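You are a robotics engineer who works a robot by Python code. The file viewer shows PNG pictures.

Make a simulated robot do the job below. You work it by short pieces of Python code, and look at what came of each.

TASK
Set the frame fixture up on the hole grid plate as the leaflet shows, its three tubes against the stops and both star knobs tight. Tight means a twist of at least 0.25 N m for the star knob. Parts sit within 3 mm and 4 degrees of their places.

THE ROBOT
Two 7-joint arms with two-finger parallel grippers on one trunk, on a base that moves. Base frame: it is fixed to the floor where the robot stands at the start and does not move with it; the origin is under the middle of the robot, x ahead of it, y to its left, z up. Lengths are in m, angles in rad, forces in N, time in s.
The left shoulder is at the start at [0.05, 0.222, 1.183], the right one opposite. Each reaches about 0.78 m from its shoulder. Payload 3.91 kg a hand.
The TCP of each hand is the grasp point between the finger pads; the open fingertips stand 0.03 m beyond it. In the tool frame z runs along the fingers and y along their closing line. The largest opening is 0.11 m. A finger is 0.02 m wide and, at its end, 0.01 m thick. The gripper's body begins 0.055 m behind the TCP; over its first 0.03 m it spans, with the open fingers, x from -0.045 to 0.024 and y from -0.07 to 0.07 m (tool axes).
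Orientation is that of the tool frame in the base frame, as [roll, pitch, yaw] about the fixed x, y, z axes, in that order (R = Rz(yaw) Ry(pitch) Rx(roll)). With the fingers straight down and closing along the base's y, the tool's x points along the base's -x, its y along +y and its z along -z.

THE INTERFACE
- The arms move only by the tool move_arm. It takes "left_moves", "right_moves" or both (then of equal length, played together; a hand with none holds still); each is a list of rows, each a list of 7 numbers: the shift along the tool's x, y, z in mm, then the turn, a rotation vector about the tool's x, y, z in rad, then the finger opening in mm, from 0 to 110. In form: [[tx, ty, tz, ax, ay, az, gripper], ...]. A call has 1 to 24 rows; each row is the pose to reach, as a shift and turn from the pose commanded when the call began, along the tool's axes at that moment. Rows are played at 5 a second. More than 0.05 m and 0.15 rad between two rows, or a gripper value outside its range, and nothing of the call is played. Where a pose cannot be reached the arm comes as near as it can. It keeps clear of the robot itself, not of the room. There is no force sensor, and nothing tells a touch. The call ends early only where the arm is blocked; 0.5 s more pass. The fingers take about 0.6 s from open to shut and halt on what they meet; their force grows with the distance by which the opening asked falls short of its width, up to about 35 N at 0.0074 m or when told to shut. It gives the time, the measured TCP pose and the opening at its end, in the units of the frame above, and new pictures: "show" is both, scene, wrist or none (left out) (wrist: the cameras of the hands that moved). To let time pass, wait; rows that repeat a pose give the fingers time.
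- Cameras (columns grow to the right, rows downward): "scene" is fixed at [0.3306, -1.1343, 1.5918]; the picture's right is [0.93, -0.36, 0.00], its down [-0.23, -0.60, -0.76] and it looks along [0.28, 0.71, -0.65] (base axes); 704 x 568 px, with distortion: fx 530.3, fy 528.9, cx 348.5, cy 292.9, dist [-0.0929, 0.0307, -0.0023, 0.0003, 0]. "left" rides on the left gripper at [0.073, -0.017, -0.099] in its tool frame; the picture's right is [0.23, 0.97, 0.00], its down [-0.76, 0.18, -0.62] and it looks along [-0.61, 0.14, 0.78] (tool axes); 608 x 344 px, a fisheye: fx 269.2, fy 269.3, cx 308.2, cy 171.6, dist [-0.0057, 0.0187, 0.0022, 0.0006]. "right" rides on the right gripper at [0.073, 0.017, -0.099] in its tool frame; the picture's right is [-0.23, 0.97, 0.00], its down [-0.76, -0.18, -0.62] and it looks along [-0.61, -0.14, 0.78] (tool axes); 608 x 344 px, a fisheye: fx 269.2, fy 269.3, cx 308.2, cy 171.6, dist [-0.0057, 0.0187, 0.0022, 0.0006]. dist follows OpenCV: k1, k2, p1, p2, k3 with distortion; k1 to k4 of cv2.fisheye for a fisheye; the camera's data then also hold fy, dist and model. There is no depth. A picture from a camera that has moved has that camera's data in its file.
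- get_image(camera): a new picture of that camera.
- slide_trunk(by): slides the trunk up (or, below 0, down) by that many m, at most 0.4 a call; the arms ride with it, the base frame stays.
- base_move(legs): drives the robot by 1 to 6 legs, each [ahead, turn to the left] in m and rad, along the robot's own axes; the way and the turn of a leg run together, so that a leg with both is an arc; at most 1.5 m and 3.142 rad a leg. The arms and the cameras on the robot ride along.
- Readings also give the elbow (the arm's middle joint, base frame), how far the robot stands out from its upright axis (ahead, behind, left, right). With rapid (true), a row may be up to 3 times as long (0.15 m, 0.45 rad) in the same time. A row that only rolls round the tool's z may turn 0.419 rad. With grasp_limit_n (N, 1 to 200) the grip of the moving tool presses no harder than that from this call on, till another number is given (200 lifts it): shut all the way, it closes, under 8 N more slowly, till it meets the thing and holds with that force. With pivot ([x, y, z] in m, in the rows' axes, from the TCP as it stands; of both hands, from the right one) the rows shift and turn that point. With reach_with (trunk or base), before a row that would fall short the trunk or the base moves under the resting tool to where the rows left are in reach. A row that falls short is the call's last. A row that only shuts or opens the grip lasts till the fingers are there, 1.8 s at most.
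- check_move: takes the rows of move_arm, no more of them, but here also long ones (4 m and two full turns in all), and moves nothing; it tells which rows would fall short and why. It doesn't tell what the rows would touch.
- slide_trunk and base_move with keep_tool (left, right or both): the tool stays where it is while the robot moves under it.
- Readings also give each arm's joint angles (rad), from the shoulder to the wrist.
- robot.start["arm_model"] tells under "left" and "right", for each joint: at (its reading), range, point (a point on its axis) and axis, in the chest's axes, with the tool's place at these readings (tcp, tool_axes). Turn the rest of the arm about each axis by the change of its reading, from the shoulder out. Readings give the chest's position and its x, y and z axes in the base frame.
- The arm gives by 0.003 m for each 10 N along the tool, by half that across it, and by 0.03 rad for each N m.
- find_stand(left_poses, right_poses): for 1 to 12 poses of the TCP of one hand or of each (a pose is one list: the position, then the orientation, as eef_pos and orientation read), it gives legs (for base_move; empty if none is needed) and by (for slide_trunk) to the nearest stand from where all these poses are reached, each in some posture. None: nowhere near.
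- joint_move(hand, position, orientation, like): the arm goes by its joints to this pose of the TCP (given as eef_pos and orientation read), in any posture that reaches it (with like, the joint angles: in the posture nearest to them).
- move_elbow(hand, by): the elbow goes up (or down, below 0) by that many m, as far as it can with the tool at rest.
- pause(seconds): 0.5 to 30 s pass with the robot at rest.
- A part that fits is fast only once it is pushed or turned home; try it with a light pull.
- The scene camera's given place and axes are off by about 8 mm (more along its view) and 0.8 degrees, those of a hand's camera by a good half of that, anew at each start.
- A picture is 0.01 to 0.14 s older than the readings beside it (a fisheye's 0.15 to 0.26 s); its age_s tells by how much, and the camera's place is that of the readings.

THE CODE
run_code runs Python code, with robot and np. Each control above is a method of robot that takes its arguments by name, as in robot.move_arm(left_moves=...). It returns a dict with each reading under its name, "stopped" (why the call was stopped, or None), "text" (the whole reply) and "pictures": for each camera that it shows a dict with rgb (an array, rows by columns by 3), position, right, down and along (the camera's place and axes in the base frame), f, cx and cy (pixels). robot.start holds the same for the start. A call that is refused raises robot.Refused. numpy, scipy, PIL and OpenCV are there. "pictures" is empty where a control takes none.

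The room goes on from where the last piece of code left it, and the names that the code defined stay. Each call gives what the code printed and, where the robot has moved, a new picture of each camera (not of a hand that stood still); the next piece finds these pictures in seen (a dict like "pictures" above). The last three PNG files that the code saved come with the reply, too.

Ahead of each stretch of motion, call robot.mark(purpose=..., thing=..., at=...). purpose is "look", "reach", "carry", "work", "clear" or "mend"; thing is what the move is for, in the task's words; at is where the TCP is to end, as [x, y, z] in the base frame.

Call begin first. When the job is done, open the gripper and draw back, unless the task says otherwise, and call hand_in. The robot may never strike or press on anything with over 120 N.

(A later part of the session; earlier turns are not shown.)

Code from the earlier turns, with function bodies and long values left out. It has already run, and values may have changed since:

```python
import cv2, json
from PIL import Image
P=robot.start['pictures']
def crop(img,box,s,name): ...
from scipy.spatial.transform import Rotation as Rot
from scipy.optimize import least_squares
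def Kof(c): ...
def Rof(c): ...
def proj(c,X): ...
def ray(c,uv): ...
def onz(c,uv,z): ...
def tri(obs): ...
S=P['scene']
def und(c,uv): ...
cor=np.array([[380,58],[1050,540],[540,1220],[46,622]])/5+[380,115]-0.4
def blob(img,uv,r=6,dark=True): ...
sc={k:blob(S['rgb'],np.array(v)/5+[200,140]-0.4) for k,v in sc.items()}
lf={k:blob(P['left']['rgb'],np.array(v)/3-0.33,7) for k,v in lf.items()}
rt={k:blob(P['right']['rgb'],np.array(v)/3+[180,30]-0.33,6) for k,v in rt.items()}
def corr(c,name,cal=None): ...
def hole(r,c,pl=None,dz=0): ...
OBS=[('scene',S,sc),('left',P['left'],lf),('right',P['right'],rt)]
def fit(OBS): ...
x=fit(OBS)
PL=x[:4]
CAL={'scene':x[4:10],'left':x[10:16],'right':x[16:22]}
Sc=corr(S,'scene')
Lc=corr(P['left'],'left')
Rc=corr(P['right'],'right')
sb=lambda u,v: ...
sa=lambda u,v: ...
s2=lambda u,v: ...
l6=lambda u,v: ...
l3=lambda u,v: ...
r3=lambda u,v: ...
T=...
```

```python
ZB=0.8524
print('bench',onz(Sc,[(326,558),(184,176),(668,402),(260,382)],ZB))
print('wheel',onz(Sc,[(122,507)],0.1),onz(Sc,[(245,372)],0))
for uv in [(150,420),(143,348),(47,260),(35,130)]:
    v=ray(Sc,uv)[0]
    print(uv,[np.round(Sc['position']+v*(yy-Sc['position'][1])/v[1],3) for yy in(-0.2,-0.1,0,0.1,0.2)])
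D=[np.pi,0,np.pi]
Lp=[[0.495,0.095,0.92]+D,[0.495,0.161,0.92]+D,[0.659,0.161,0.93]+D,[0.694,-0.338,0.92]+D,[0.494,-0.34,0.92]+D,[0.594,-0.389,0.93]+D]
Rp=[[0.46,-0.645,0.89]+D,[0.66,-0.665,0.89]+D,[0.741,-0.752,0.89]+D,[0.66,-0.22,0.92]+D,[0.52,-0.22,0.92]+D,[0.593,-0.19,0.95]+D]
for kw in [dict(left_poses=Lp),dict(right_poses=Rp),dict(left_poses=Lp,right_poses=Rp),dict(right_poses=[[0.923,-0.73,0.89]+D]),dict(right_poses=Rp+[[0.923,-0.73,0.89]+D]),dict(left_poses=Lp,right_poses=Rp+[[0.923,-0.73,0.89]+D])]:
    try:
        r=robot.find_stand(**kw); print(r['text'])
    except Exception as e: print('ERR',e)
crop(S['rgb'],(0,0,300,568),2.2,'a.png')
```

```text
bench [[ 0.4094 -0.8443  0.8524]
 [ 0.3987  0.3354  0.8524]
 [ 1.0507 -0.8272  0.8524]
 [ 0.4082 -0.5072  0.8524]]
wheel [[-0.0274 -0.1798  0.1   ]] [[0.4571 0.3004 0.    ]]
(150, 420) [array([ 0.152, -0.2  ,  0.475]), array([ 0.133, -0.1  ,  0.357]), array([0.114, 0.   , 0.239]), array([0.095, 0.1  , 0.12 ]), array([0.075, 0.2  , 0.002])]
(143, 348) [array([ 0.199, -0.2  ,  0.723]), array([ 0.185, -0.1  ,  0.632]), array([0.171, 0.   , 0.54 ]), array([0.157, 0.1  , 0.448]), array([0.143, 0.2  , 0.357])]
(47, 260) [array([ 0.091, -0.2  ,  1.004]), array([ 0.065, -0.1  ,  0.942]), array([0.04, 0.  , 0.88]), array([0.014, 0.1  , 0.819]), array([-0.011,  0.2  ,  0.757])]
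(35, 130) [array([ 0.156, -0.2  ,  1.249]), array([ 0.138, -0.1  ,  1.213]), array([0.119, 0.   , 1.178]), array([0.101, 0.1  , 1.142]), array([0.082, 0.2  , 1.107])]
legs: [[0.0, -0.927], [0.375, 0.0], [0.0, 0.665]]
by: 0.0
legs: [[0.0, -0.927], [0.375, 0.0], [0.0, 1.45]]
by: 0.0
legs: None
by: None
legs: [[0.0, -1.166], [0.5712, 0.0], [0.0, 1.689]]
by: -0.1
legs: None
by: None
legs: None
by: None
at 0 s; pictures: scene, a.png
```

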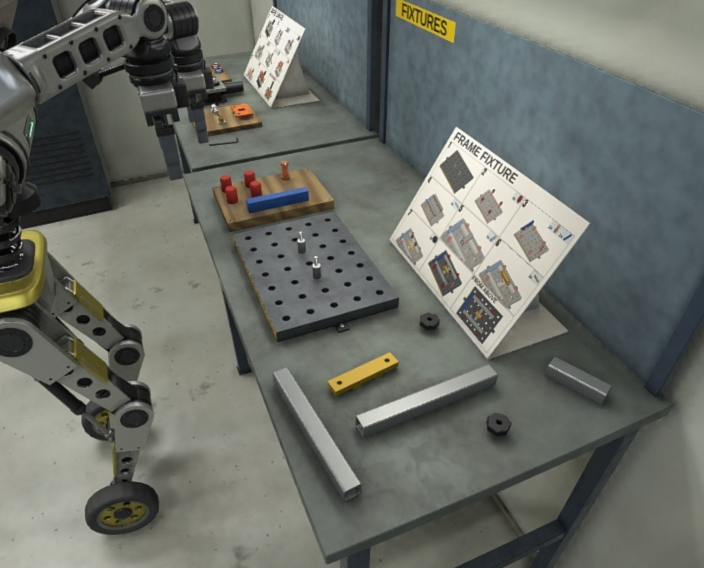

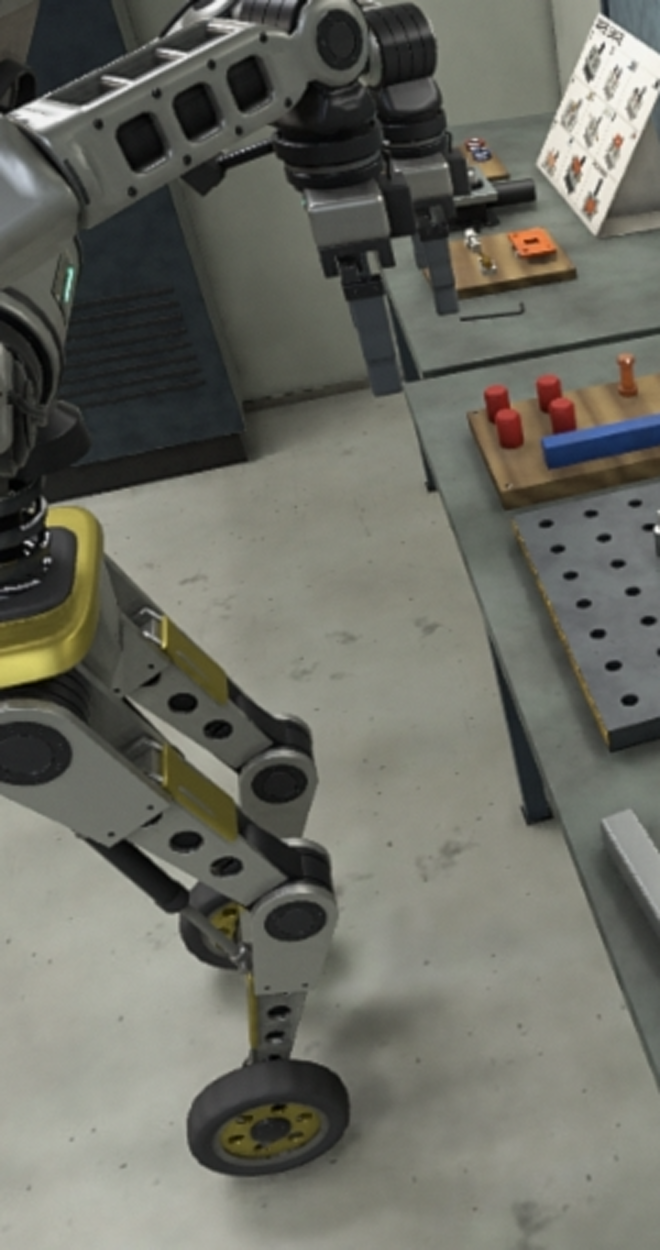

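```python
AM=robot.start['arm_model']
def fk(h,q,full=False):
    m=AM[h]; R=np.eye(3); t=np.zeros(3); ax=[];pt=[]
    for i in range(7):
        a=np.array(m['axis'][i]); a=a/np.linalg.norm(a); p=np.array(m['point'][i])
        ax.append(R@a); pt.append(R@p+t)
        Ri=Rot.from_rotvec(a*(q[i]-m['at'][i])).as_matrix()
        t=R@(p-Ri@p)+t; R=R@Ri
    T=np.array(m['tool_axes']).T
    out=(R@np.array(m['tcp'])+t,R@T)
    return out+(np.array(ax),np.array(pt)) if full else out
def Rd(yaw,tilt=0):
    # fingers down; yaw 0: camera on the robot's side, closing along y; tilt>0: fingertips lean away from the camera side
    return Rot.from_euler('z',yaw).as_matrix()@Rot.from_euler('y',-tilt).as_matrix()@np.diag([-1.,1,-1])
def ik(h,p,R,stand,q0=None,zc=1.184,it=60):
    Rb=Rot.from_euler('z',stand[2]).as_matrix()
    p=Rb.T@(np.array(p)-[stand[0],stand[1],zc]); R=Rb.T@R
    rg=np.array(AM[h]['range']); q=np.array(AM[h]['at'] if q0 is None else q0,float)
    for i in range(it):
        x,Rx,ax,pt=fk(h,q,True)
        e=np.r_[p-x,0.3*Rot.from_matrix(R@Rx.T).as_rotvec()]
        if np.linalg.norm(e)<1e-4: break
        J=np.r_[np.cross(ax,x-pt).T,0.3*ax.T]
        dq=J.T@np.linalg.solve(J@J.T+1e-4*np.eye(6),e)
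        dq*=min(1,0.3/np.abs(dq).max()); q=np.clip(q+dq,rg[:,0]+.02,rg[:,1]-.02)
    return q,np.linalg.norm(e),pt[3]
for st in[(0.22,-0.28,0),(0.25,-0.33,0.1),(0.27,-0.36,0.3)]:
    print('stand',st)
    for h,lst in(('left',[([0.495,0.095,0.92],0),([0.659,0.161,0.93],0),([0.60,0.03,0.92],0),([0.694,-0.338,0.92],0),([0.494,-0.34,0.92],0),([0.494,-0.14,0.92],0),([0.594,-0.389,0.93],0),([0.592,-0.19,0.95],0)]),
                 ('right',[([0.46,-0.645,0.89],1.69),([0.46,-0.645,0.89],1.69-np.pi),([0.66,-0.665,0.89],0.05),([0.741,-0.752,0.89],0),([0.66,-0.23,0.91],1.57),([0.52,-0.23,0.91],1.57),([0.592,-0.19,0.95],0),([0.923,-0.73,0.89],-1.12),([0.923,-0.73,0.89],2.02)])):
        for p,y in lst:
            q,e,el=ik(h,p,Rd(y),st); print(' ',h,p,round(y,2),q.round(2),round(e,4),el.round(2))
```

```text
stand (0.22, -0.28, 0)
  left [0.495, 0.095, 0.92] 0 [ 1.94  1.71 -2.21  2.28 -1.79  1.4  -2.54] 0.0 [ 0.03  0.52 -0.02]
  left [0.659, 0.161, 0.93] 0 [ 1.8   1.22 -2.09  1.53 -1.48  1.28 -2.87] 0.0 [0.17 0.5  0.02]
  left [0.6, 0.03, 0.92] 0 [ 1.83  1.18 -2.15  2.   -1.62  1.23 -2.34] 0.0 [0.18 0.49 0.02]
  left [0.694, -0.338, 0.92] 0 [ 1.65 -0.07 -1.98  1.15 -1.32  1.23 -1.99] 0.0 [0.35 0.18 0.02]
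  left [0.494, -0.34, 0.92] 0 [ 1.85 -0.08 -2.03  1.92 -1.45  1.03 -1.24] 0.0 [0.34 0.18 0.07]
  left [0.494, -0.14, 0.92] 0 [ 1.85  0.68 -2.19  2.4  -1.75  1.11 -1.45] 0.0 [0.28 0.4  0.06]
  left [0.594, -0.389, 0.93] 0 [ 1.75 -0.16 -1.98  1.43 -1.32  1.17 -1.64] 0.0 [0.34 0.16 0.04]
  left [0.592, -0.19, 0.95] 0 [ 1.85  0.5  -2.04  2.   -1.47  1.17 -1.73] 0.0 [0.31 0.35 0.07]
  right [0.46, -0.645, 0.89] 1.69 [-1.13  1.33  0.85  2.33 -1.84  1.33 -2.98] 0.3853 [ 0.01 -0.51 -0.04]
  right [0.46, -0.645, 0.89] -1.45 [-0.59  0.97  0.42  2.36 -2.09  1.75 -1.25] 0.0 [-0.02 -0.47 -0.14]
  right [0.66, -0.665, 0.89] 0.05 [-1.11  2.18  0.54  1.61 -1.28  0.93 -2.78] 0.0 [ 0.22 -0.46  0.06]
  right [0.741, -0.752, 0.89] 0 [-1.13  2.3   0.64  0.98 -0.93  1.07 -2.98] 0.1547 [ 0.24 -0.44  0.07]
  right [0.66, -0.23, 0.91] 1.57 [-1.13  2.55  1.12  1.67 -1.36  1.04 -2.98] 0.3343 [ 0.29 -0.37  0.1 ]
  right [0.52, -0.23, 0.91] 1.57 [-1.13  2.55  1.13  2.1  -1.59  1.04 -2.75] 0.2562 [ 0.29 -0.37  0.1 ]
  right [0.592, -0.19, 0.95] 0 [-1.13  2.55  1.2   1.84 -1.4   1.12 -1.44] 0.2868 [ 0.29 -0.37  0.1 ]
  right [0.923, -0.73, 0.89] -1.12 [-1.13  2.55  0.51  0.35 -0.48  1.21 -2.37] 0.4183 [ 0.29 -0.38  0.09]
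  right [0.923, -0.73, 0.89] 2.02 [-1.13  2.55  1.54  0.05 -0.87  1.99 -2.98] 0.8148 [ 0.26 -0.41  0.1 ]
stand (0.25, -0.33, 0.1)
  left [0.495, 0.095, 0.92] 0 [ 1.93  1.71 -2.18  2.19 -1.76  1.39 -2.73] 0.0 [ 0.03  0.52 -0.02]
  left [0.659, 0.161, 0.93] 0 [ 1.74  1.17 -2.02  1.43 -1.46  1.29 -2.98] 0.0108 [0.18 0.49 0.01]
  left [0.6, 0.03, 0.92] 0 [ 1.82  1.2  -2.13  1.97 -1.61  1.24 -2.49] 0.0 [0.17 0.49 0.02]
  left [0.694, -0.338, 0.92] 0 [ 1.69 -0.01 -1.98  1.34 -1.35  1.2  -1.96] 0.0 [0.35 0.2  0.03]
  left [0.494, -0.34, 0.92] 0 [ 1.87 -0.04 -2.04  2.09 -1.53  1.01 -1.19] 0.0 [0.34 0.19 0.08]
  left [0.494, -0.14, 0.92] 0 [ 1.85  0.81 -2.21  2.47 -1.8   1.15 -1.6 ] 0.0 [0.26 0.43 0.05]
  left [0.594, -0.389, 0.93] 0 [ 1.79 -0.12 -1.99  1.63 -1.36  1.13 -1.59] 0.0 [0.34 0.17 0.06]
  left [0.592, -0.19, 0.95] 0 [ 1.85  0.57 -2.04  2.09 -1.51  1.18 -1.79] 0.0 [0.3  0.37 0.06]
  right [0.46, -0.645, 0.89] 1.69 [-1.13  1.11  0.91  2.49 -1.89  1.36 -2.98] 0.3789 [-0.05 -0.5  -0.06]
  right [0.46, -0.645, 0.89] -1.45 [-0.77  0.71  0.52  2.49 -2.24  1.85 -1.21] 0.0392 [-0.09 -0.42 -0.17]
  right [0.66, -0.665, 0.89] 0.05 [-0.94  2.02  0.4   1.9  -1.49  0.94 -2.5 ] 0.0001 [ 0.17 -0.49  0.07]
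  right [0.741, -0.752, 0.89] 0 [-1.13  2.11  0.5   1.37 -1.15  0.97 -2.95] 0.0001 [ 0.2  -0.47  0.05]
  right [0.66, -0.23, 0.91] 1.57 [-1.13  2.55  1.1   1.74 -1.4   1.03 -2.98] 0.2994 [ 0.29 -0.37  0.1 ]
  right [0.52, -0.23, 0.91] 1.57 [-1.13  2.55  1.16  2.14 -1.61  1.05 -2.53] 0.285 [ 0.29 -0.37  0.1 ]
  right [0.592, -0.19, 0.95] 0 [-1.13  2.55  1.22  1.88 -1.41  1.12 -1.25] 0.3015 [ 0.29 -0.37  0.1 ]
  right [0.923, -0.73, 0.89] -1.12 [-1.13  2.55  0.3   0.29 -0.26  1.25 -2.33] 0.2342 [ 0.28 -0.38  0.09]
  right [0.923, -0.73, 0.89] 2.02 [-1.13  2.5   1.43  0.16 -0.99  1.97 -2.98] 0.7758 [ 0.26 -0.41  0.1 ]
stand (0.27, -0.36, 0.3)
  left [0.495, 0.095, 0.92] 0 [ 1.85  1.41 -2.14  2.04 -1.67  1.29 -2.82] 0.0 [0.11 0.51 0.01]
  left [0.659, 0.161, 0.93] 0 [ 1.54  0.91 -1.75  1.2  -1.51  1.38 -2.98] 0.051 [ 0.25  0.44 -0.01]
  left [0.6, 0.03, 0.92] 0 [ 1.75  0.97 -2.06  1.82 -1.55  1.22 -2.63] 0.0 [0.23 0.46 0.02]
  left [0.694, -0.338, 0.92] 0 [ 1.67 -0.15 -1.96  1.29 -1.35  1.22 -2.06] 0.0 [0.34 0.16 0.02]
  left [0.494, -0.34, 0.92] 0 [ 1.86 -0.11 -2.02  2.1  -1.54  1.02 -1.31] 0.0 [0.33 0.17 0.08]
  left [0.494, -0.14, 0.92] 0 [ 1.82  0.72 -2.16  2.39 -1.75  1.15 -1.79] 0.0 [0.28 0.41 0.05]
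  left [0.594, -0.389, 0.93] 0 [ 1.79 -0.22 -1.96  1.62 -1.36  1.13 -1.68] 0.0 [0.33 0.14 0.05]
  left [0.592, -0.19, 0.95] 0 [ 1.82  0.44 -2.    2.01 -1.49  1.19 -1.94] 0.0 [0.32 0.33 0.06]
  right [0.46, -0.645, 0.89] 1.69 [-1.13  0.7   0.98  2.49 -1.86  1.41 -2.98] 0.4462 [-0.14 -0.43 -0.1 ]
  right [0.46, -0.645, 0.89] -1.45 [-1.1   0.25  0.73  2.49 -2.38  1.77 -1.39] 0.1173 [-0.2  -0.31 -0.14]
  right [0.66, -0.665, 0.89] 0.05 [-0.47  1.08  0.37  2.15 -2.01  1.68 -2.54] 0.0001 [ 0.01 -0.49 -0.13]
  right [0.741, -0.752, 0.89] 0 [-0.24  1.22  0.23  1.68 -1.92  1.58 -2.81] 0.0001 [ 0.05 -0.5  -0.1 ]
  right [0.66, -0.23, 0.91] 1.57 [-1.13  2.55  1.04  1.79 -1.41  1.02 -2.93] 0.2265 [ 0.29 -0.37  0.1 ]
  right [0.52, -0.23, 0.91] 1.57 [-1.13  2.55  1.14  2.16 -1.62  1.05 -2.36] 0.2591 [ 0.29 -0.37  0.1 ]
  right [0.592, -0.19, 0.95] 0 [-1.13  2.55  1.19  1.9  -1.41  1.12 -1.12] 0.2566 [ 0.29 -0.37  0.1 ]
  right [0.923, -0.73, 0.89] -1.12 [-1.13  2.47  0.05  0.7  -0.21  1.05 -2.27] 0.1421 [ 0.27 -0.41  0.08]
  right [0.923, -0.73, 0.89] 2.02 [-1.13  2.23  1.29  0.36 -0.88  1.91 -2.98] 0.7939 [ 0.26 -0.41  0.09]
at 0 s; pictures: none, as the robot has not moved
```

```python
def sym(uvn,uvf):
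    vn=ray(Sc,uvn)[0]; vf=ray(Sc,uvf)[0]; o=Sc['position']
    f=lambda w:(o+vn*(-w-o[1])/vn[1],o+vf*(w-o[1])/vf[1])
    s=least_squares(lambda w:(f(w[0])[0]-f(w[0])[1])[[0,2]],[0.1]); return f(s.x[0])
print('hip',sym(np.array([85,640])/2.2,np.array([95,520])/2.2))
print('knee',sym(np.array([335,880])/2.2,np.array([314,750])/2.2))
# leaflet: plane through its bottom edge, right edge perpendicular to it
b=onz(Sc,cor[2:],ZB+0.002); e=(b[1]-b[0])/np.linalg.norm(b[1]-b[0])
for i,j in((1,0),(0,1)):
    v=ray(Sc,cor[i])[0]; t=((b[j]-Sc['position'])@e)/(v@e); print('leaflet top',Sc['position']+t*v,'bottom',b[j])
print('post',onz(Sc,[(655,395),(645,388)],ZB))
for px in(0.85,0.9,0.93,0.96,1.0):
    r=robot.find_stand(right_poses=[[px,-0.73,0.89,np.pi,0,np.pi+2.02-2*np.pi]]); print(px,r['legs'],r['by'])
rng=np.random.default_rng(0)
rg=np.array(AM['right']['range'])
for i in range(25):
    q,e_,el=ik('right',[0.6,-0.3,0.92],Rd(-1.57),(0.22,-0.3,0),rng.uniform(rg[:,0],rg[:,1]),it=150)
    if e_<1e-3: print(q.round(2),el.round(2))
```

```text
hip (array([ 0.0264, -0.1116,  0.8792]), array([0.0261, 0.1116, 0.8793]))
knee (array([ 0.1625, -0.1203,  0.4578]), array([0.1611, 0.1203, 0.458 ]))
leaflet top [ 0.9612 -0.6141  1.1163] bottom [ 0.8129 -0.6152  0.8544]
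leaflet top [ 0.9607 -0.1914  1.1141] bottom [ 0.8097 -0.1926  0.8544]
post [[ 1.0412 -0.806   0.8524]
 [ 1.0365 -0.7865  0.8524]]
0.85 [[0.0, -1.166], [0.5712, 0.0], [0.0, 1.689]] -0.1
0.9 [[0.0, -1.166], [0.5712, 0.0], [0.0, 1.689]] -0.1
0.93 [[0.0, -1.166], [0.5712, 0.0], [0.0, 1.689]] -0.1
0.96 [[0.0, -1.03], [1.312, 0.0], [0.0, 2.077]] 0.0
1.0 [[0.0, -1.03], [1.312, 0.0], [0.0, 2.077]] -0.1
[ 0.89  0.16 -1.06  1.76 -2.23  1.99 -0.3 ] [ 0.29 -0.25 -0.18]
[ 0.89  0.16 -1.06  1.76 -2.23  1.99 -0.3 ] [ 0.29 -0.25 -0.18]
[ 2.1  -0.07 -2.42  1.76 -0.98  0.72 -0.26] [ 0.31 -0.19  0.14]
[ 2.2  -0.2  -2.55  1.76 -0.69  0.59 -0.45] [ 0.29 -0.15  0.16]
[ 1.05  0.23 -1.24  1.76 -2.05  1.84 -0.2 ] [ 0.31 -0.27 -0.14]
[ 1.87  0.12 -2.15  1.76 -1.33  1.   -0.1 ] [ 0.34 -0.24  0.08]
[ 2.    0.03 -2.3   1.76  1.97 -0.85  2.98] [ 0.33 -0.22  0.11]
[ 1.15  0.26 -1.35  1.76 -1.96  1.74 -0.15] [ 0.32 -0.28 -0.12]
at 0 s; pictures: scene
```

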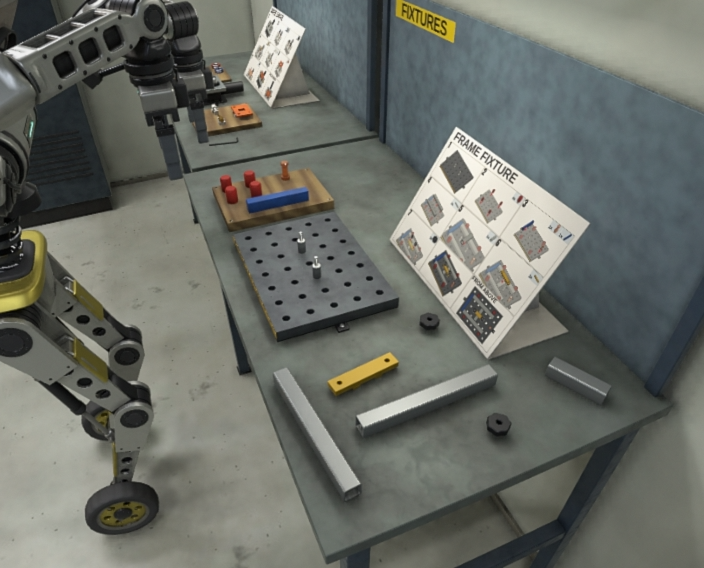

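```python
robot.mark(purpose='reach',thing='stop pins',at=[0.641,-0.362,1.158])
a=np.arctan2(-0.34,0.21)
r=robot.base_move(legs=[[0,float(a)],[float(np.hypot(.21,.34)),0],[0,float(-a)]])
print(r['text']); ST=r
```

```text
time: 7.8
left_eef_pos: [0.6364, -0.3669, 1.158]
left_orientation: [3.141, 0.0, 3.132]
left_opening: 0.1099
left_joint angles: [2.086, 0.127, -1.721, 1.354, -1.056, 1.607, -1.943]
left_elbow: [0.5208, -0.1026, 1.3279]
right_eef_pos: [0.5552, -0.6455, 1.2293]
right_orientation: [-3.142, 0.001, 3.129]
right_opening: 0.1101
right_joint angles: [-0.278, 2.21, 0.724, 1.81, -0.878, 1.733, -2.522]
right_elbow: [0.3156, -0.7923, 1.3621]
trunk travel left (down, up): [-0.425, 0.057]
robot x, y, heading: [0.2037, -0.3416, -0.015]
stands out: [0.477, 0.293, 0.302, 0.527]
chest position: [0.2052, -0.3397, 1.1822]
chest axes: [[0.9999, -0.0117, 0.0], [0.0117, 0.9999, 0.0001], [0.0, -0.0001, 1.0]]
at 8 s; pictures: scene, right, left
```

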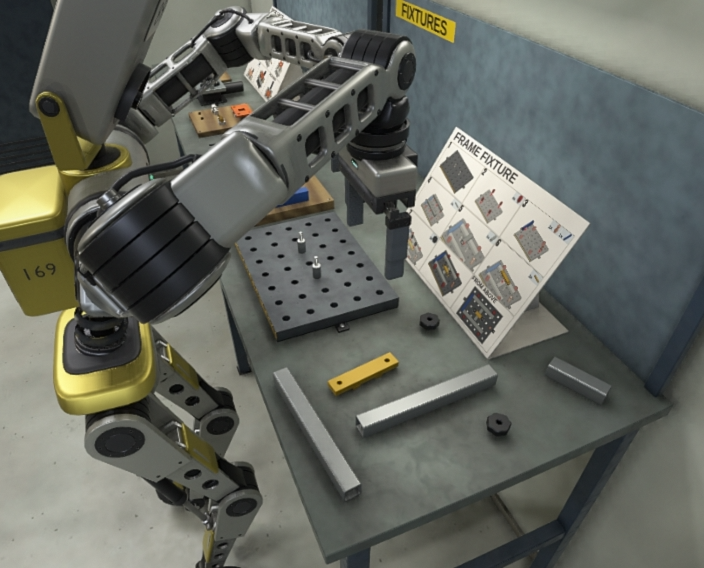

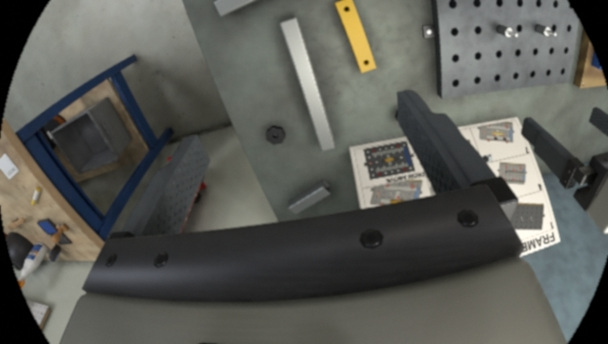

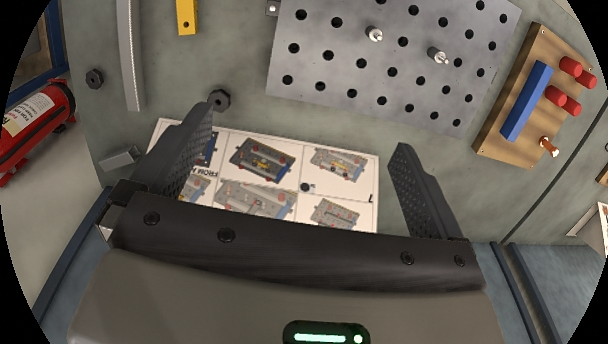

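```python
def holes_in(c,name,skip=(),show=None):
    cc=corr(c,name); out={}; g=c['rgb'].astype(float).mean(2); Hh,Ww=g.shape
    for rr in range(5):
        for co in range(7):
            if (rr,co) in skip or (rr,co) in((2,2),(2,4)): continue
            X=hole(rr,co); th=np.linspace(0,2*np.pi,24,endpoint=False); ring=np.c_[np.cos(th),np.sin(th),0*th]
            if (X-cc['position'])@cc['along']<0.02: continue
            u0=proj(cc,X)[0]; o=proj(cc,X+0.0125*ring)
            if o.min()<4 or o[:,0].max()>Ww-5 or o[:,1].max()>Hh-5: continue
            sh=np.zeros(2); ok=True
            n=25; gx,gy=np.meshgrid(np.linspace(-.012,.012,n),np.linspace(-.012,.012,n)); rad=np.hypot(gx,gy)
            for it in range(6):
                uv=proj(cc,X+np.c_[gx.ravel()+sh[0],gy.ravel()+sh[1],np.zeros(n*n)]).astype(np.float32)
                p=cv2.remap(g.astype(np.float32),uv[:,0].reshape(n,n),uv[:,1].reshape(n,n),cv2.INTER_LINEAR)
                rim=p[(rad>.0102)&(rad<=.012)]; bg=np.median(rim); lo=np.percentile(p[rad<.008],15)
                if bg-lo<25: ok=False;break
                w=np.clip((bg-p)/(bg-lo)-0.3,0,0.4)*(rad<=.012)
                sh=sh+np.array([(w*gx).sum(),(w*gy).sum()])/w.sum()
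            if not ok: continue
            dia=2*np.sqrt(w.sum()/0.4/np.pi)*0.001
            if np.abs(rim-bg).max()>0.3*(bg-lo) or np.linalg.norm(sh)>0.009 or not .011<dia<.018: continue
            out[(rr,co)]=proj(cc,X+[sh[0],sh[1],0])[0]; DIA.append(dia)
    return out
DIA=[]
def fit(OBS,pr=True):
    N=len(OBS)
    def res(x):
        cal={'scene':x[4:10],'left':x[10:16],'right':x[16:22]}; out=[]
        for i,(n,c,o) in enumerate(OBS):
            e=x[22+6*i:28+6*i]
            X=np.array([hole(*k,x[:4]) for k in o]); out.append(((proj(corr(c,n,{n:cal[n]+e}),X)-np.array(list(o.values())))/0.2).ravel())
        out.append(x[4:10]/np.array([.006,.006,.012,.009,.009,.009]))
        for j in(10,16): out.append(x[j:j+6]/np.array([.003,.003,.006,.005,.005,.005]))
        out.append(x[22:]/np.tile([.0004]*3+[.001]*3,N))
        return np.concatenate(out)
    s=least_squares(res,np.r_[PL,CAL['scene'],CAL['left'],CAL['right'],np.zeros(6*N)],x_scale=0.001)
    if pr:
        sd=np.sqrt(np.diag(np.linalg.inv(s.jac.T@s.jac)))
        print('rms px',np.sqrt(np.mean(s.fun[:-18-6*N]**2))*.2,'sd',sd[:4]); print('PL',s.x[:4],'\nL',s.x[10:16],'\nR',s.x[16:22]); print('last views (mm, mrad)\n',(s.x[22:].reshape(-1,6)[-4:]*1000).round(1))
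    return s.x
def refit(pr=True):
    global PL,CAL,VE
    x=fit(OBS,pr); PL=x[:4]; CAL={'scene':x[4:10],'left':x[10:16],'right':x[16:22]}; VE=x[22:].reshape(-1,6)
def view(i):
    n,c,o=OBS[i]; return corr(c,n,{n:CAL[n]+VE[i]})
V1=dict(seen)
for n in('left','right'):
    o=holes_in(seen[n],n); print(n,len(o)); OBS.append((n,seen[n],o))
print('hole dia',np.median(DIA)); refit()
def pose_of(r,h): return np.array(r[h+'_eef_pos']),Rot.from_euler('xyz',r[h+'_orientation']).as_matrix()
CMD={h:list(pose_of(ST,h))+[110.] for h in('left','right')}
def W(p,R=None,g=None,v=0.045,blend=0.0): return dict(p=np.array(p,float),R=R,g=g,v=v,b=blend)
def plan(h,wps,start=None,wmax=0.14,v0=0.012,vend=0.008,acc=0.016):
    p0,R0,g0=start or CMD[h]
    Ps=[p0];Rs=[R0];Gs=[g0];Vs=[];Bs=[0]
    for w in wps:
        Ps.append(w['p']);Rs.append(Rs[-1] if w['R'] is None else w['R']);Gs.append(Gs[-1] if w['g'] is None else w['g']);Vs.append(w['v']);Bs.append(w['b'])
    n=len(wps); M=200; s=np.linspace(0,n,n*M+1); pp=[];RR=[];gg=[];vv=[]
    L=[np.linalg.norm(Ps[i+1]-Ps[i])+1e-9 for i in range(n)]
    rv=[Rot.from_matrix(Rs[i].T@Rs[i+1]).as_rotvec() for i in range(n)]
    for t in s:
        i=min(int(t),n-1); f=t-i; p=Ps[i]+f*(Ps[i+1]-Ps[i])
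        for k in(i,i+1):
            if 0<k<n and Bs[k]>0:
                a=min(Bs[k]/L[k-1],.5); b=min(Bs[k]/L[k],.5)
                if k-a<t<k+b:
                    u=0.5*(t-(k-a))/a if t<k else 0.5+0.5*(t-k)/b
                    A=Ps[k]+a*(Ps[k-1]-Ps[k]);B=Ps[k]+b*(Ps[k+1]-Ps[k]); p=(1-u)**2*A+2*u*(1-u)*Ps[k]+u*u*B
        pp.append(p);RR.append((i,f));gg.append(Gs[i]+f*(Gs[i+1]-Gs[i]));vv.append(Vs[i])
    pp=np.array(pp); ds=np.linalg.norm(np.diff(pp,axis=0),axis=1); da=np.array([np.linalg.norm(rv[min(j//M,n-1)])/M for j in range(n*M)])
    de=np.maximum(ds,da*0.045/wmax)+1e-9
    v=np.minimum(np.array(vv[:-1])*de/(ds+1e-12),0.045); v[0]=min(v[0],v0); v[-1]=min(v[-1],vend)
    for j in range(1,len(v)): v[j]=min(v[j],np.sqrt(v[j-1]**2+2*acc*de[j]))
    for j in range(len(v)-2,-1,-1): v[j]=min(v[j],np.sqrt(v[j+1]**2+2*acc*de[j]))
    T=np.r_[0,np.cumsum(de/v)]; N=max(1,int(np.ceil(T[-1]))); out=[]
    for k in range(1,N+1):
        j=np.interp(T[-1]*k/N,T,np.arange(len(T))); t=j/M; i=min(int(t),n-1); f=t-i
        out.append([np.array([np.interp(j,np.arange(len(T)),pp[:,a]) for a in range(3)]),Rs[i]@Rot.from_rotvec(rv[i]*f).as_matrix(),float(np.interp(j,np.arange(len(T)),gg))])
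    return out
def rows_of(h,poses):
    p0,R0,_=CMD[h]
    return [[float(x) for x in np.r_[R0.T@(p-p0)*1000,Rot.from_matrix(R0.T@R).as_rotvec(),g]] for p,R,g in poses]
def play(h,poses,show='none',**kw):
    global ST
    k=int(np.ceil(len(poses)/24)); m=int(np.ceil(len(poses)/k))
    for i in range(0,len(poses),m):
        ch=poses[i:i+m]
        ST=robot.move_arm(**{h+'_moves':rows_of(h,ch)},show=show if i+m>=len(poses) else 'none',**kw)
        CMD[h]=list(ch[-1]); p,R=pose_of(ST,h)
        print(h,len(ch),'rows t',ST['time'],'pos',p,'err mm',((p-CMD[h][0])*1000).round(1),'mrad',(Rot.from_matrix(R@CMD[h][1].T).as_rotvec()*1000).round(0),'open',ST[h+'_opening'],'q',np.round(ST[h+'_joint angles'],2))
        if ST['stopped']: print('STOPPED',ST['stopped']); print(ST['text']); raise RuntimeError('stopped')
    return ST
def go(h,wps,show='none',**kw): return play(h,plan(h,wps),show,**kw)
def grip(h,g,**kw): return play(h,[[CMD[h][0],CMD[h][1],float(g)]],**kw)
def chk(h,poses):
    idx=np.unique(np.linspace(0,len(poses)-1,min(24,len(poses))).round().astype(int))
    print(robot.check_move(**{h+'_moves':rows_of(h,[poses[i] for i in idx])})['text'])
Sc,Lc,Rc=view(0),view(1),view(2)
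for k,o in T.items():
    o=[({id(c):c}[id(c)],uv) for c,uv in o]
    o=[(Sc if c['model']=='radial' else (Lc if c['position'][1]>-0.15 else Rc),uv) for c,uv in o]; T[k]=o; print(k,tri(o)[0])
crop(seen['left']['rgb'],(140,110,400,240),5,'a.png')
crop(seen['right']['rgb'],(330,120,450,220),9,'b.png')
```

```text
left 23
right 17
hole dia 0.0155470865
rms px 0.05616808470801607 sd [0.0028 0.0021 0.0032 0.0014]
PL [ 0.5918 -0.2393  0.8789  0.0103] 
L [-0.0008 -0.0019 -0.0123 -0.0028 -0.0011 -0.0018] 
R [ 0.0036  0.0027  0.0046 -0.002   0.0047 -0.0031]
last views (mm, mrad)
 [[ 0.3 -0.1 -0.3  0.5  0.8  0.2]
 [ 0.1  0.3  0.1 -0.8 -0.   0.6]
 [-0.3  0.1  0.3 -0.6 -0.9 -0.3]
 [ 0.  -0.2 -0.1  0.7  0.2 -0.8]]
redA top [0.494  0.0941 0.9161]
redB [0.4933 0.16   0.915 ]
redC [0.5585 0.0944 0.9168]
redD [0.5579 0.1594 0.9164]
orange top [0.6573 0.1602 0.9251]
screw1 [0.4694 0.005  0.8762]
screw2 [0.4667 0.1838 0.8781]
screw3 [0.729  0.0072 0.8766]
screw4 [0.7254 0.1863 0.8779]
fence a [0.5206 0.0192 0.9016]
fence b [0.5197 0.0411 0.9065]
fence c [0.6802 0.023  0.9044]
fence d [0.6804 0.0438 0.9045]
stud R top [ 0.5932 -0.2886  0.9293]
stud R shoulder [ 0.5925 -0.2889  0.9079]
stud L top [ 0.591  -0.1912  0.9307]
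stud L sh [ 0.5905 -0.1902  0.9078]
bar h1 [ 0.5334 -0.5724  0.8685]
bar h2 [ 0.6321 -0.5568  0.8691]
knob1 [ 0.753  -0.4923  0.8708]
knob2 [ 0.7402 -0.7522  0.8711]
at 8 s; pictures: a.png, b.png
```

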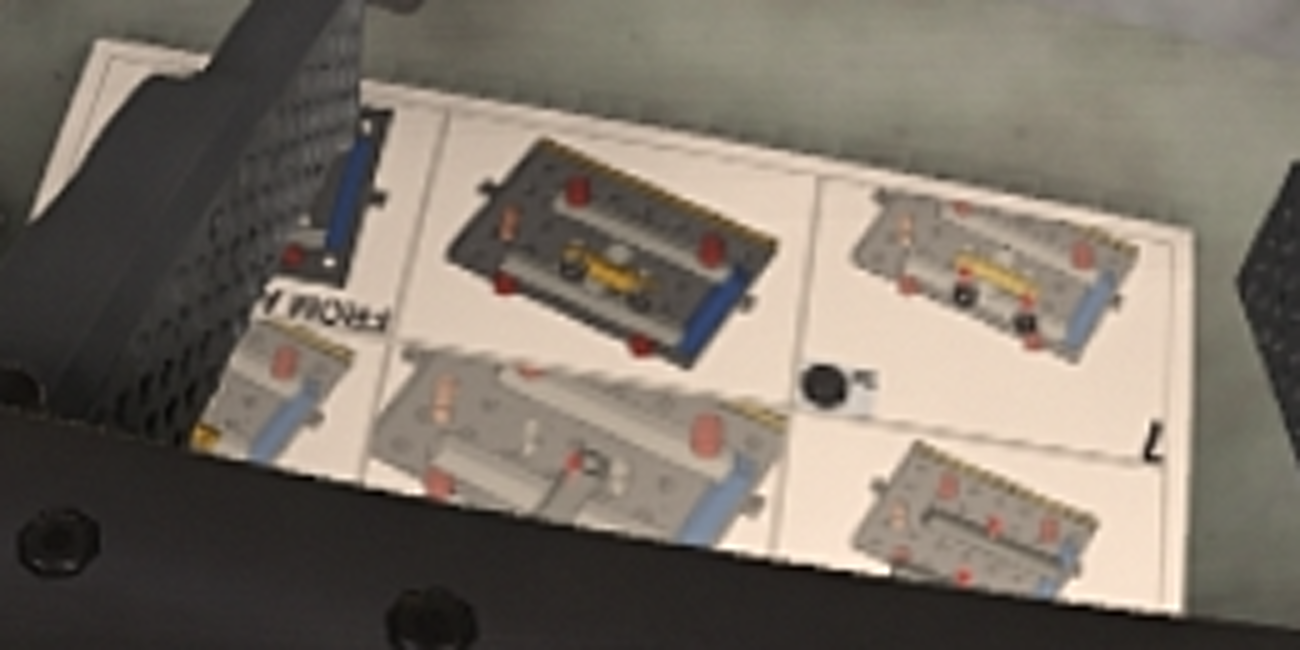

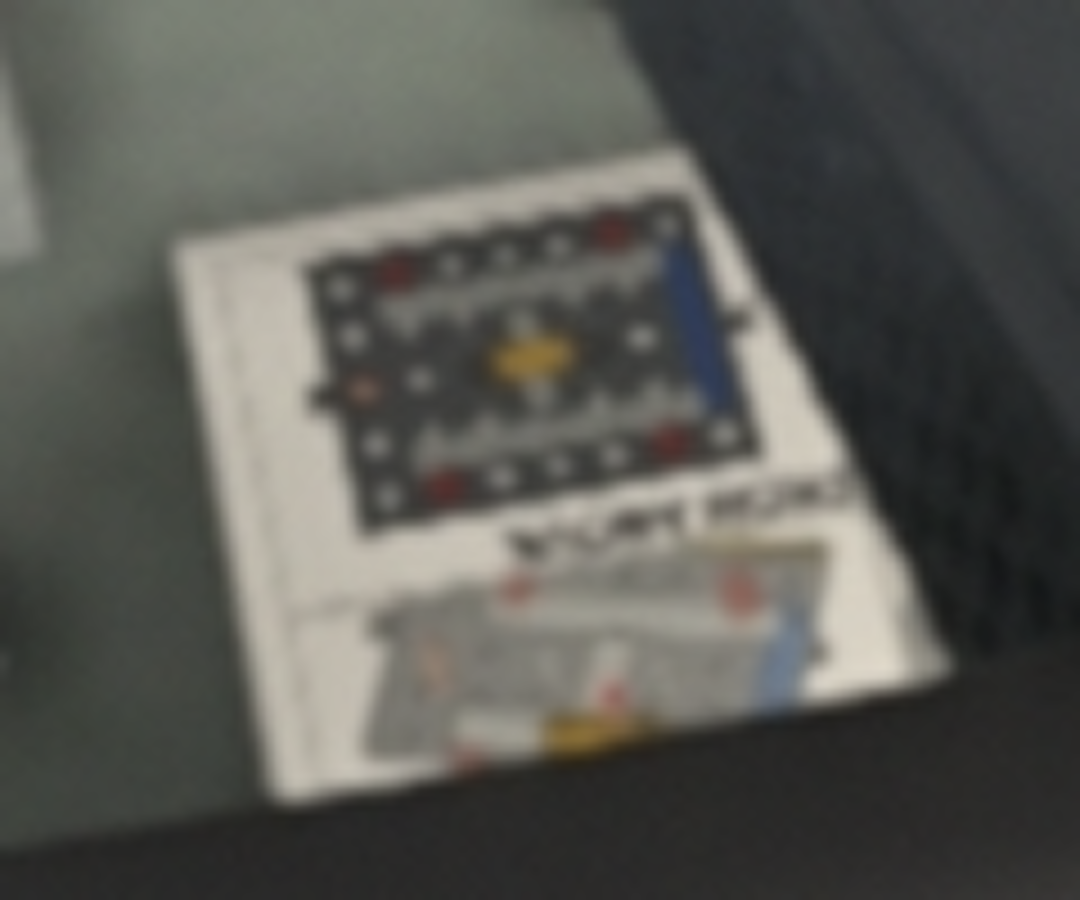

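```python
def overlay(c,cc,polys,box,s,name,pts=()):
    x0,y0,x1,y1=box
    im=cv2.resize(np.ascontiguousarray(c['rgb'][y0:y1,x0:x1]),None,fx=s,fy=s,interpolation=cv2.INTER_CUBIC)
    for pl,col in polys:
        uv=(proj(cc,pl)-[x0,y0]+0.5)*s-0.5
        cv2.polylines(im,[np.round(uv*16).astype(np.int32)],False,col,1,cv2.LINE_AA,4)
    for p,col in pts:
        uv=(proj(cc,p)[0]-[x0,y0]+0.5)*s-0.5; cv2.drawMarker(im,tuple(int(round(a)) for a in uv),col,cv2.MARKER_CROSS,10,1)
    Image.fromarray(im).save(name)
def fingers(p,R,g,col=(0,255,0)):
    out=[]
    for sg in(-1,1):
        y0=sg*g/2;y1=sg*(g/2+0.01)
        for pl in([[.01,y0,-.02],[.01,y0,.03],[-.01,y0,.03],[-.01,y0,-.02]],[[.01,y0,.03],[.01,y1,.03],[.01,y1,0]]):
            pl=np.array(pl); d=np.concatenate([np.linspace(pl[i],pl[i+1],8) for i in range(len(pl)-1)])
            out.append((p+d@R.T,col))
    return out
for h,nm in(('left','a.png'),('right','b.png')):
    c=P[h]; p,R=pose_of(robot.start,h)
    overlay(c,corr(c,h),fingers(p,R,0.11)+fingers(p,R,0.11,(255,0,0))[:0],(110,70,490,250),4,nm)
```

```text
at 8 s; pictures: a.png, b.png
```

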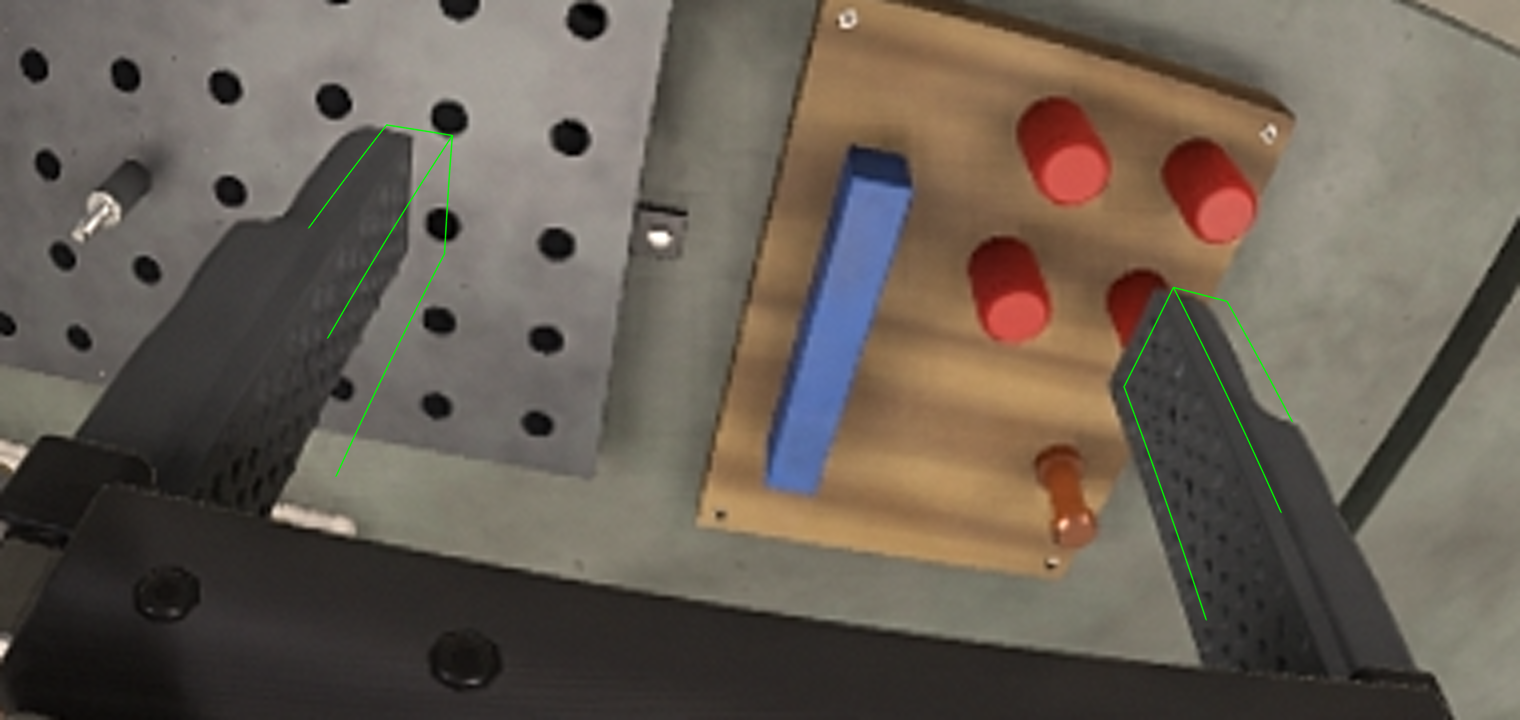

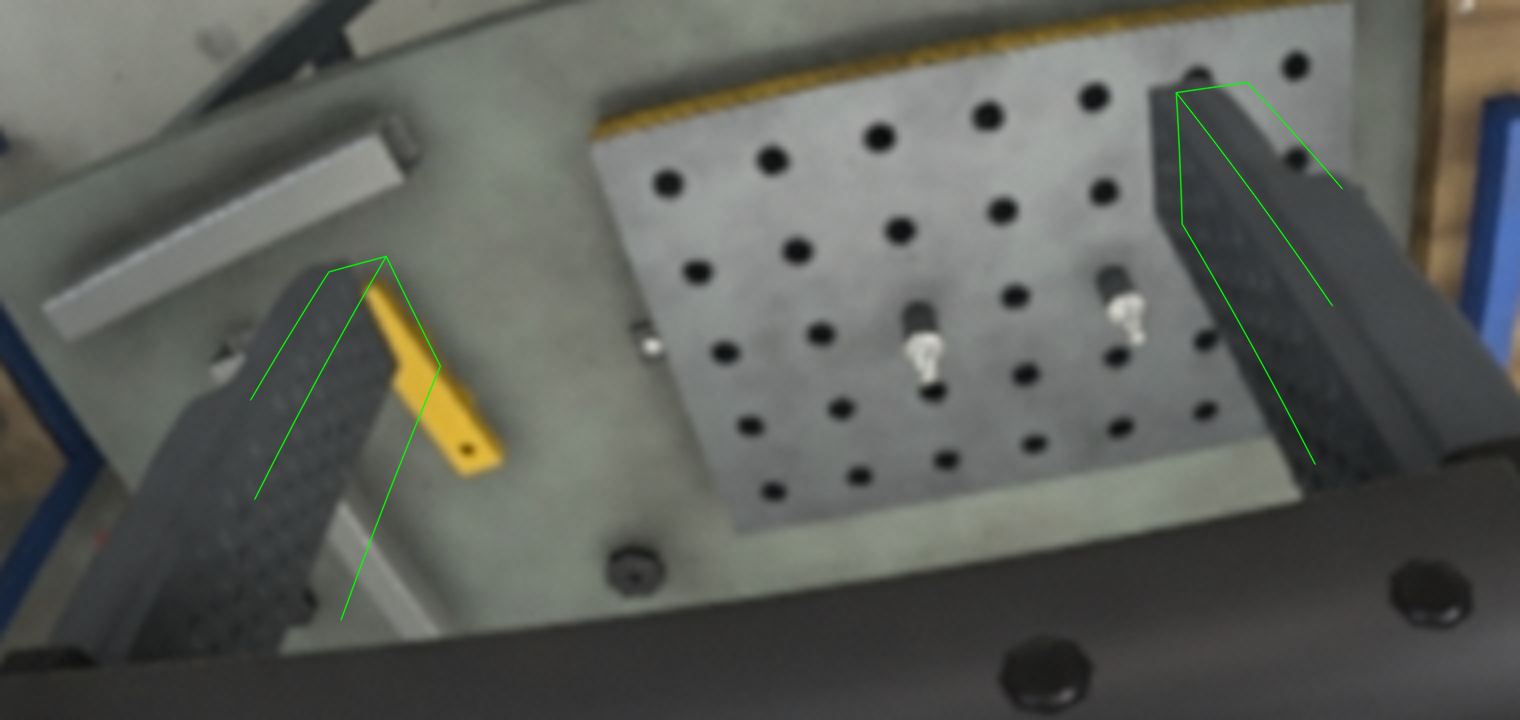

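```python
f4=lambda u,v:(np.array([u,v])+0.5)/4-0.5+[110,70]
FT=[('left',P['left'],pose_of(robot.start,'left'),0.11,{(1,-1):f4(411,133),(-1,-1):f4(407,255),(1,1):f4(1155,289),(-1,1):f4(1112,382)}),
    ('right',P['right'],pose_of(robot.start,'right'),0.11,{(1,-1):f4(347,259),(-1,-1):f4(397,368),(1,1):f4(1148,91),(-1,1):f4(1156,212)})]
FG=np.array([0.01,0.0,0.03])
def fit(OBS,pr=True):
    global FG
    N=len(OBS)
    def res(x):
        cal={'scene':x[4:10],'left':x[10:16],'right':x[16:22]}; out=[]; fg=x[-3:]
        for n,c,(p,R),g,o in FT:
            X=np.array([p+R@[sx*fg[0],sy*(g/2+fg[1]),fg[2]] for sx,sy in o]); out.append(((proj(corr(c,n,cal),X)-np.array(list(o.values())))/0.7).ravel())
        out.append((fg-[.01,0,.03])/[.001,.0007,.001])
        for i,(n,c,o) in enumerate(OBS):
            e=x[22+6*i:28+6*i]
            X=np.array([hole(*k,x[:4]) for k in o]); out.append(((proj(corr(c,n,{n:cal[n]+e}),X)-np.array(list(o.values())))/0.2).ravel())
        out.append(x[4:10]/np.array([.006,.006,.012,.009,.009,.009]))
        for j in(10,16): out.append(x[j:j+6]/np.array([.003,.003,.006,.005,.005,.005]))
        out.append(x[22:-3]/np.tile([.0004]*3+[.001]*3,N))
        return np.concatenate(out)
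    s=least_squares(res,np.r_[PL,CAL['scene'],CAL['left'],CAL['right'],np.zeros(6*N),FG],x_scale=0.001)
    FG=s.x[-3:]
    if pr:
        sd=np.sqrt(np.diag(np.linalg.inv(s.jac.T@s.jac)))
        print('cost',s.cost,'sd',sd[:4],'finger',FG,(s.fun[:16]*.7).round(1)); print('PL',s.x[:4],'\nL',s.x[10:16],'\nR',s.x[16:22],'\nS',s.x[4:10]); print('last views (mm, mrad)\n',(s.x[22:-3].reshape(-1,6)[-4:]*1000).round(1))
    return s.x[:-3]
refit()
def retri():
    global Sc,Lc,Rc
    Sc,Lc,Rc=view(0),view(1),view(2); out={}
    for k,o in T.items():
        o=[(Sc if c['model']=='radial' else (Lc if c['position'][1]>-0.15 else Rc),uv) for c,uv in o]; T[k]=o; out[k]=tri(o)[0]
    return out
TP=retri()
for k in TP: print(k,TP[k])
```

```text
cost 32.82171356560109 sd [0.0008 0.0004 0.0015 0.0012] finger [0.0094 0.0003 0.0298] [ 0.3  0.5  0.  -1.6  0.5 -0.1 -0.6  0.7 -0.4  0.4  0.4 -0.8  0.1 -0.4  0.   1.3]
PL [ 0.5937 -0.2346  0.8758  0.0104] 
L [ 0.0034 -0.0022 -0.0081 -0.0036 -0.0009 -0.0017] 
R [ 0.0088  0.0027  0.0074  0.0001  0.0042 -0.0036] 
S [ 0.0009  0.0086  0.0102 -0.0007  0.0049  0.0141]
last views (mm, mrad)
 [[ 0.3  0.1 -0.3  0.4  0.7 -0.1]
 [ 0.   0.1  0.1 -0.7  0.   0.6]
 [-0.4  0.2  0.3 -0.8 -0.9 -0.4]
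 [-0.  -0.4 -0.1  0.9  0.  -1. ]]
redA top [0.4958 0.0988 0.913 ]
redB [0.4951 0.1647 0.9119]
redC [0.5603 0.0991 0.9137]
redD [0.5598 0.1643 0.9132]
orange top [0.6591 0.1649 0.922 ]
screw1 [0.4712 0.0097 0.8731]
screw2 [0.4684 0.1885 0.8751]
screw3 [0.7309 0.0119 0.8734]
screw4 [0.7273 0.191  0.8748]
fence a [0.5224 0.0238 0.8985]
fence b [0.5215 0.0457 0.9034]
fence c [0.682  0.0277 0.9012]
fence d [0.6822 0.0485 0.9013]
stud R top [ 0.5951 -0.2839  0.9261]
stud R shoulder [ 0.5943 -0.2842  0.9048]
stud L top [ 0.5929 -0.1865  0.9276]
stud L sh [ 0.5924 -0.1855  0.9047]
bar h1 [ 0.5353 -0.5677  0.8653]
bar h2 [ 0.634  -0.5521  0.8659]
knob1 [ 0.7548 -0.4876  0.8676]
knob2 [ 0.7422 -0.7475  0.868 ]
at 8 s; pictures: none, as the robot has not moved
```

```python
pa=TP['redA top']
tgt=[pa[0],pa[1],0.975]
ps=plan('left',[W([pa[0]+0.01,pa[1]-0.04,1.04],Rd(0.2),60,blend=0.1),W(tgt,Rd(0.2),52)])
chk('left',ps)
robot.mark(purpose='reach',thing='red stop pin',at=[float(pa[0]),float(pa[1]),0.914])
r=play('left',ps,'wrist')
```

```text
every row is in reach
left 14 rows t 11.6 pos [0.4938 0.0987 0.9725] err mm [-2.  -0.1 -2.5] mrad [-3.  0. -4.] open 0.0522 q [ 1.97  1.8  -1.97  2.12 -1.65  1.61 -2.61]
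at 12 s; pictures: scene, left
```

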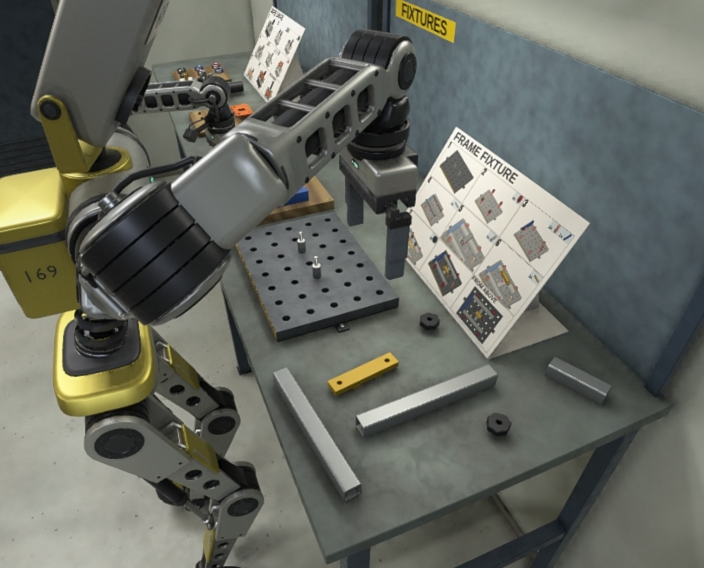

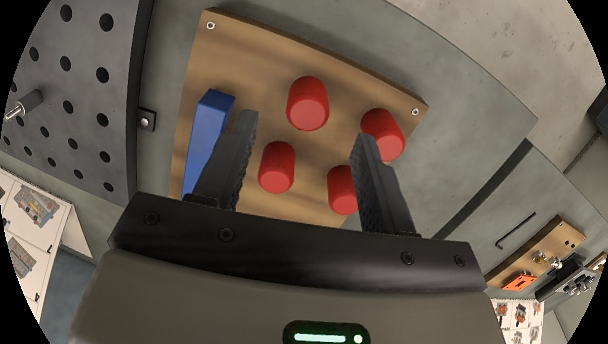

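```python
from scipy.ndimage import map_coordinates
def addview(h,minn=4,do=True):
    c=robot.get_image(camera=h)['pictures'][h]
    o=holes_in(c,h); print('holes',len(o))
    if len(o)>=minn:
        OBS.append((h,c,o)); refit(); return c,view(len(OBS)-1)
    return c,corr(c,h)
TH=np.linspace(0,2*np.pi,73); RING=np.c_[np.cos(TH),np.sin(TH),0*TH]
def cyl(top,r,hh,ch=0.002,R=np.eye(3)):
    return np.array(top)+np.r_[RING*(r-ch),RING*r-[0,0,ch],RING*r-[0,0,hh/3],RING*r-[0,0,2*hh/3],RING*r-[0,0,hh]]@R.T
def hull(cc,X):
    uv=proj(cc,X); i=cv2.convexHull(uv.astype(np.float32),returnPoints=False).ravel(); return uv[i]
def sdist(Hh,pts):
    A=Hh;B=np.roll(Hh,-1,0); d=B-A; L=np.linalg.norm(d,axis=1); k=L>1e-6; A,d,L=A[k],d[k],L[k]
    n=np.c_[d[:,1],-d[:,0]]/L[:,None]; n*=np.sign(((A-A.mean(0))*n).sum(1))[:,None]
    return (((pts[:,None]-A[None])*n[None]).sum(2)).max(1)
def edge_pts(F,Hh,span=4,n=90,minc=0.0):
    Hc=np.r_[Hh,Hh[:1]]; s=np.r_[0,np.cumsum(np.linalg.norm(np.diff(Hc,axis=0),axis=1))]; t=np.linspace(0,s[-1],n,endpoint=False)
    Q=np.c_[np.interp(t,s,Hc[:,0]),np.interp(t,s,Hc[:,1])]; Tn=np.roll(Q,-1,0)-np.roll(Q,1,0); Nn=np.c_[Tn[:,1],-Tn[:,0]]; Nn/=np.linalg.norm(Nn,axis=1)[:,None]
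    Nn*=np.sign(((Q-Q.mean(0))*Nn).sum(1))[:,None]; a=np.arange(-span,span+.01,.1); out=[]
    for q,nn in zip(Q,Nn):
        u=q+a[:,None]*nn; f=map_coordinates(F,[u[:,1],u[:,0]],order=3,prefilter=False); g=-np.gradient(f,.1); j=g.argmax()
        if 3<j<len(a)-4 and g[j]>minc: out.append(u[j])
    return np.array(out).reshape(-1,2)
def redness(c):
    I=c['rgb'].astype(float); return (I[...,0]-I[...,1])/(I[...,0]+I[...,1]+10)
def fit_sil(views,model,x0,sig,feat=redness,minc=0.06,spans=(7,4,2.5),keep=None):
    x=np.array(x0,float); x0=x.copy(); sig=np.array(sig)
    for sp in spans:
        E=[edge_pts(feat(c),hull(cc,model(x)),sp,minc=minc) for c,cc in views]
        if keep: E=[e[keep(c,e)] for e,(c,cc) in zip(E,views)]
        f=lambda x:np.concatenate([sdist(hull(cc,model(x)),e)/0.4 for (c,cc),e in zip(views,E)]+[(x-x0)/sig])
        s=least_squares(f,x,x_scale=0.001,loss='soft_l1',diff_step=None); x=s.x
    return x,np.median(np.abs(s.fun))*.4,[len(e) for e in E]
c,cc=addview('left'); VA=(c,cc,pose_of(ST,'left')); TP=retri()
PIN={}
for k,kk in(('A','redA top'),('B','redB'),('C','redC'),('D','redD')):
    vs=[(S,Sc),(P['left'],Lc),(P['right'],Rc),(c,cc)] if k in 'AC' else [(S,Sc),(P['right'],Rc),(c,cc)]+([(P['left'],Lc)] if k=='B' else [])
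    x,e,n=fit_sil(vs,lambda x:cyl(x[:3],x[3],x[4]),np.r_[TP[kk],.015,.04],[.005]*5,spans=(3,2.5,2),minc=0.04); PIN[k]=x; print(k,x,e,n)
p,R=pose_of(ST,'left')
overlay(c,cc,[(cyl(x[:3],x[3],x[4])[[i for i in range(73)]],(0,255,0)) for x in PIN.values()]+[(cyl(x[:3],x[3],x[4])[-73:],(0,255,255)) for x in PIN.values()]+fingers(p,R,ST['left_opening']),(200,50,440,240),5,'a.png')
```

```text
holes 13
cost 36.70921866182932 sd [0.0007 0.0003 0.0014 0.001 ] finger [0.0094 0.0002 0.0298] [ 0.3  0.3  0.  -1.7  0.5  0.  -0.6  0.8 -0.3  0.3  0.4 -0.9  0.2 -0.2  0.1  1.4]
PL [ 0.5933 -0.2346  0.8754  0.0119] 
L [ 0.0031 -0.0021 -0.0079 -0.0025  0.0005 -0.0027] 
R [ 0.0087  0.0027  0.0075  0.0004  0.0046 -0.0047] 
S [ 0.0018  0.0088  0.0104 -0.0007  0.0039  0.0131]
last views (mm, mrad)
 [[-0.  -0.   0.  -0.4 -0.1  0.5]
 [-0.3  0.1  0.4 -0.8 -1.1 -0.4]
 [ 0.  -0.3 -0.1  0.7  0.1 -1. ]
 [-0.1  0.4  0.2 -0.4  0.7 -0.3]]
A [0.4933 0.099  0.9135 0.0144 0.0369] 0.28219963497777006 [71, 90, 90, 90]
B [0.4928 0.1638 0.9134 0.0143 0.0374] 0.2962240613106055 [72, 90, 70, 90]
C [0.5582 0.0999 0.9135 0.0143 0.037 ] 0.29431904940778275 [61, 90, 90, 90]
D [0.5574 0.1633 0.9153 0.0132 0.0396] 0.2802956436823123 [73, 90, 71]
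at 12 s; pictures: a.png
```

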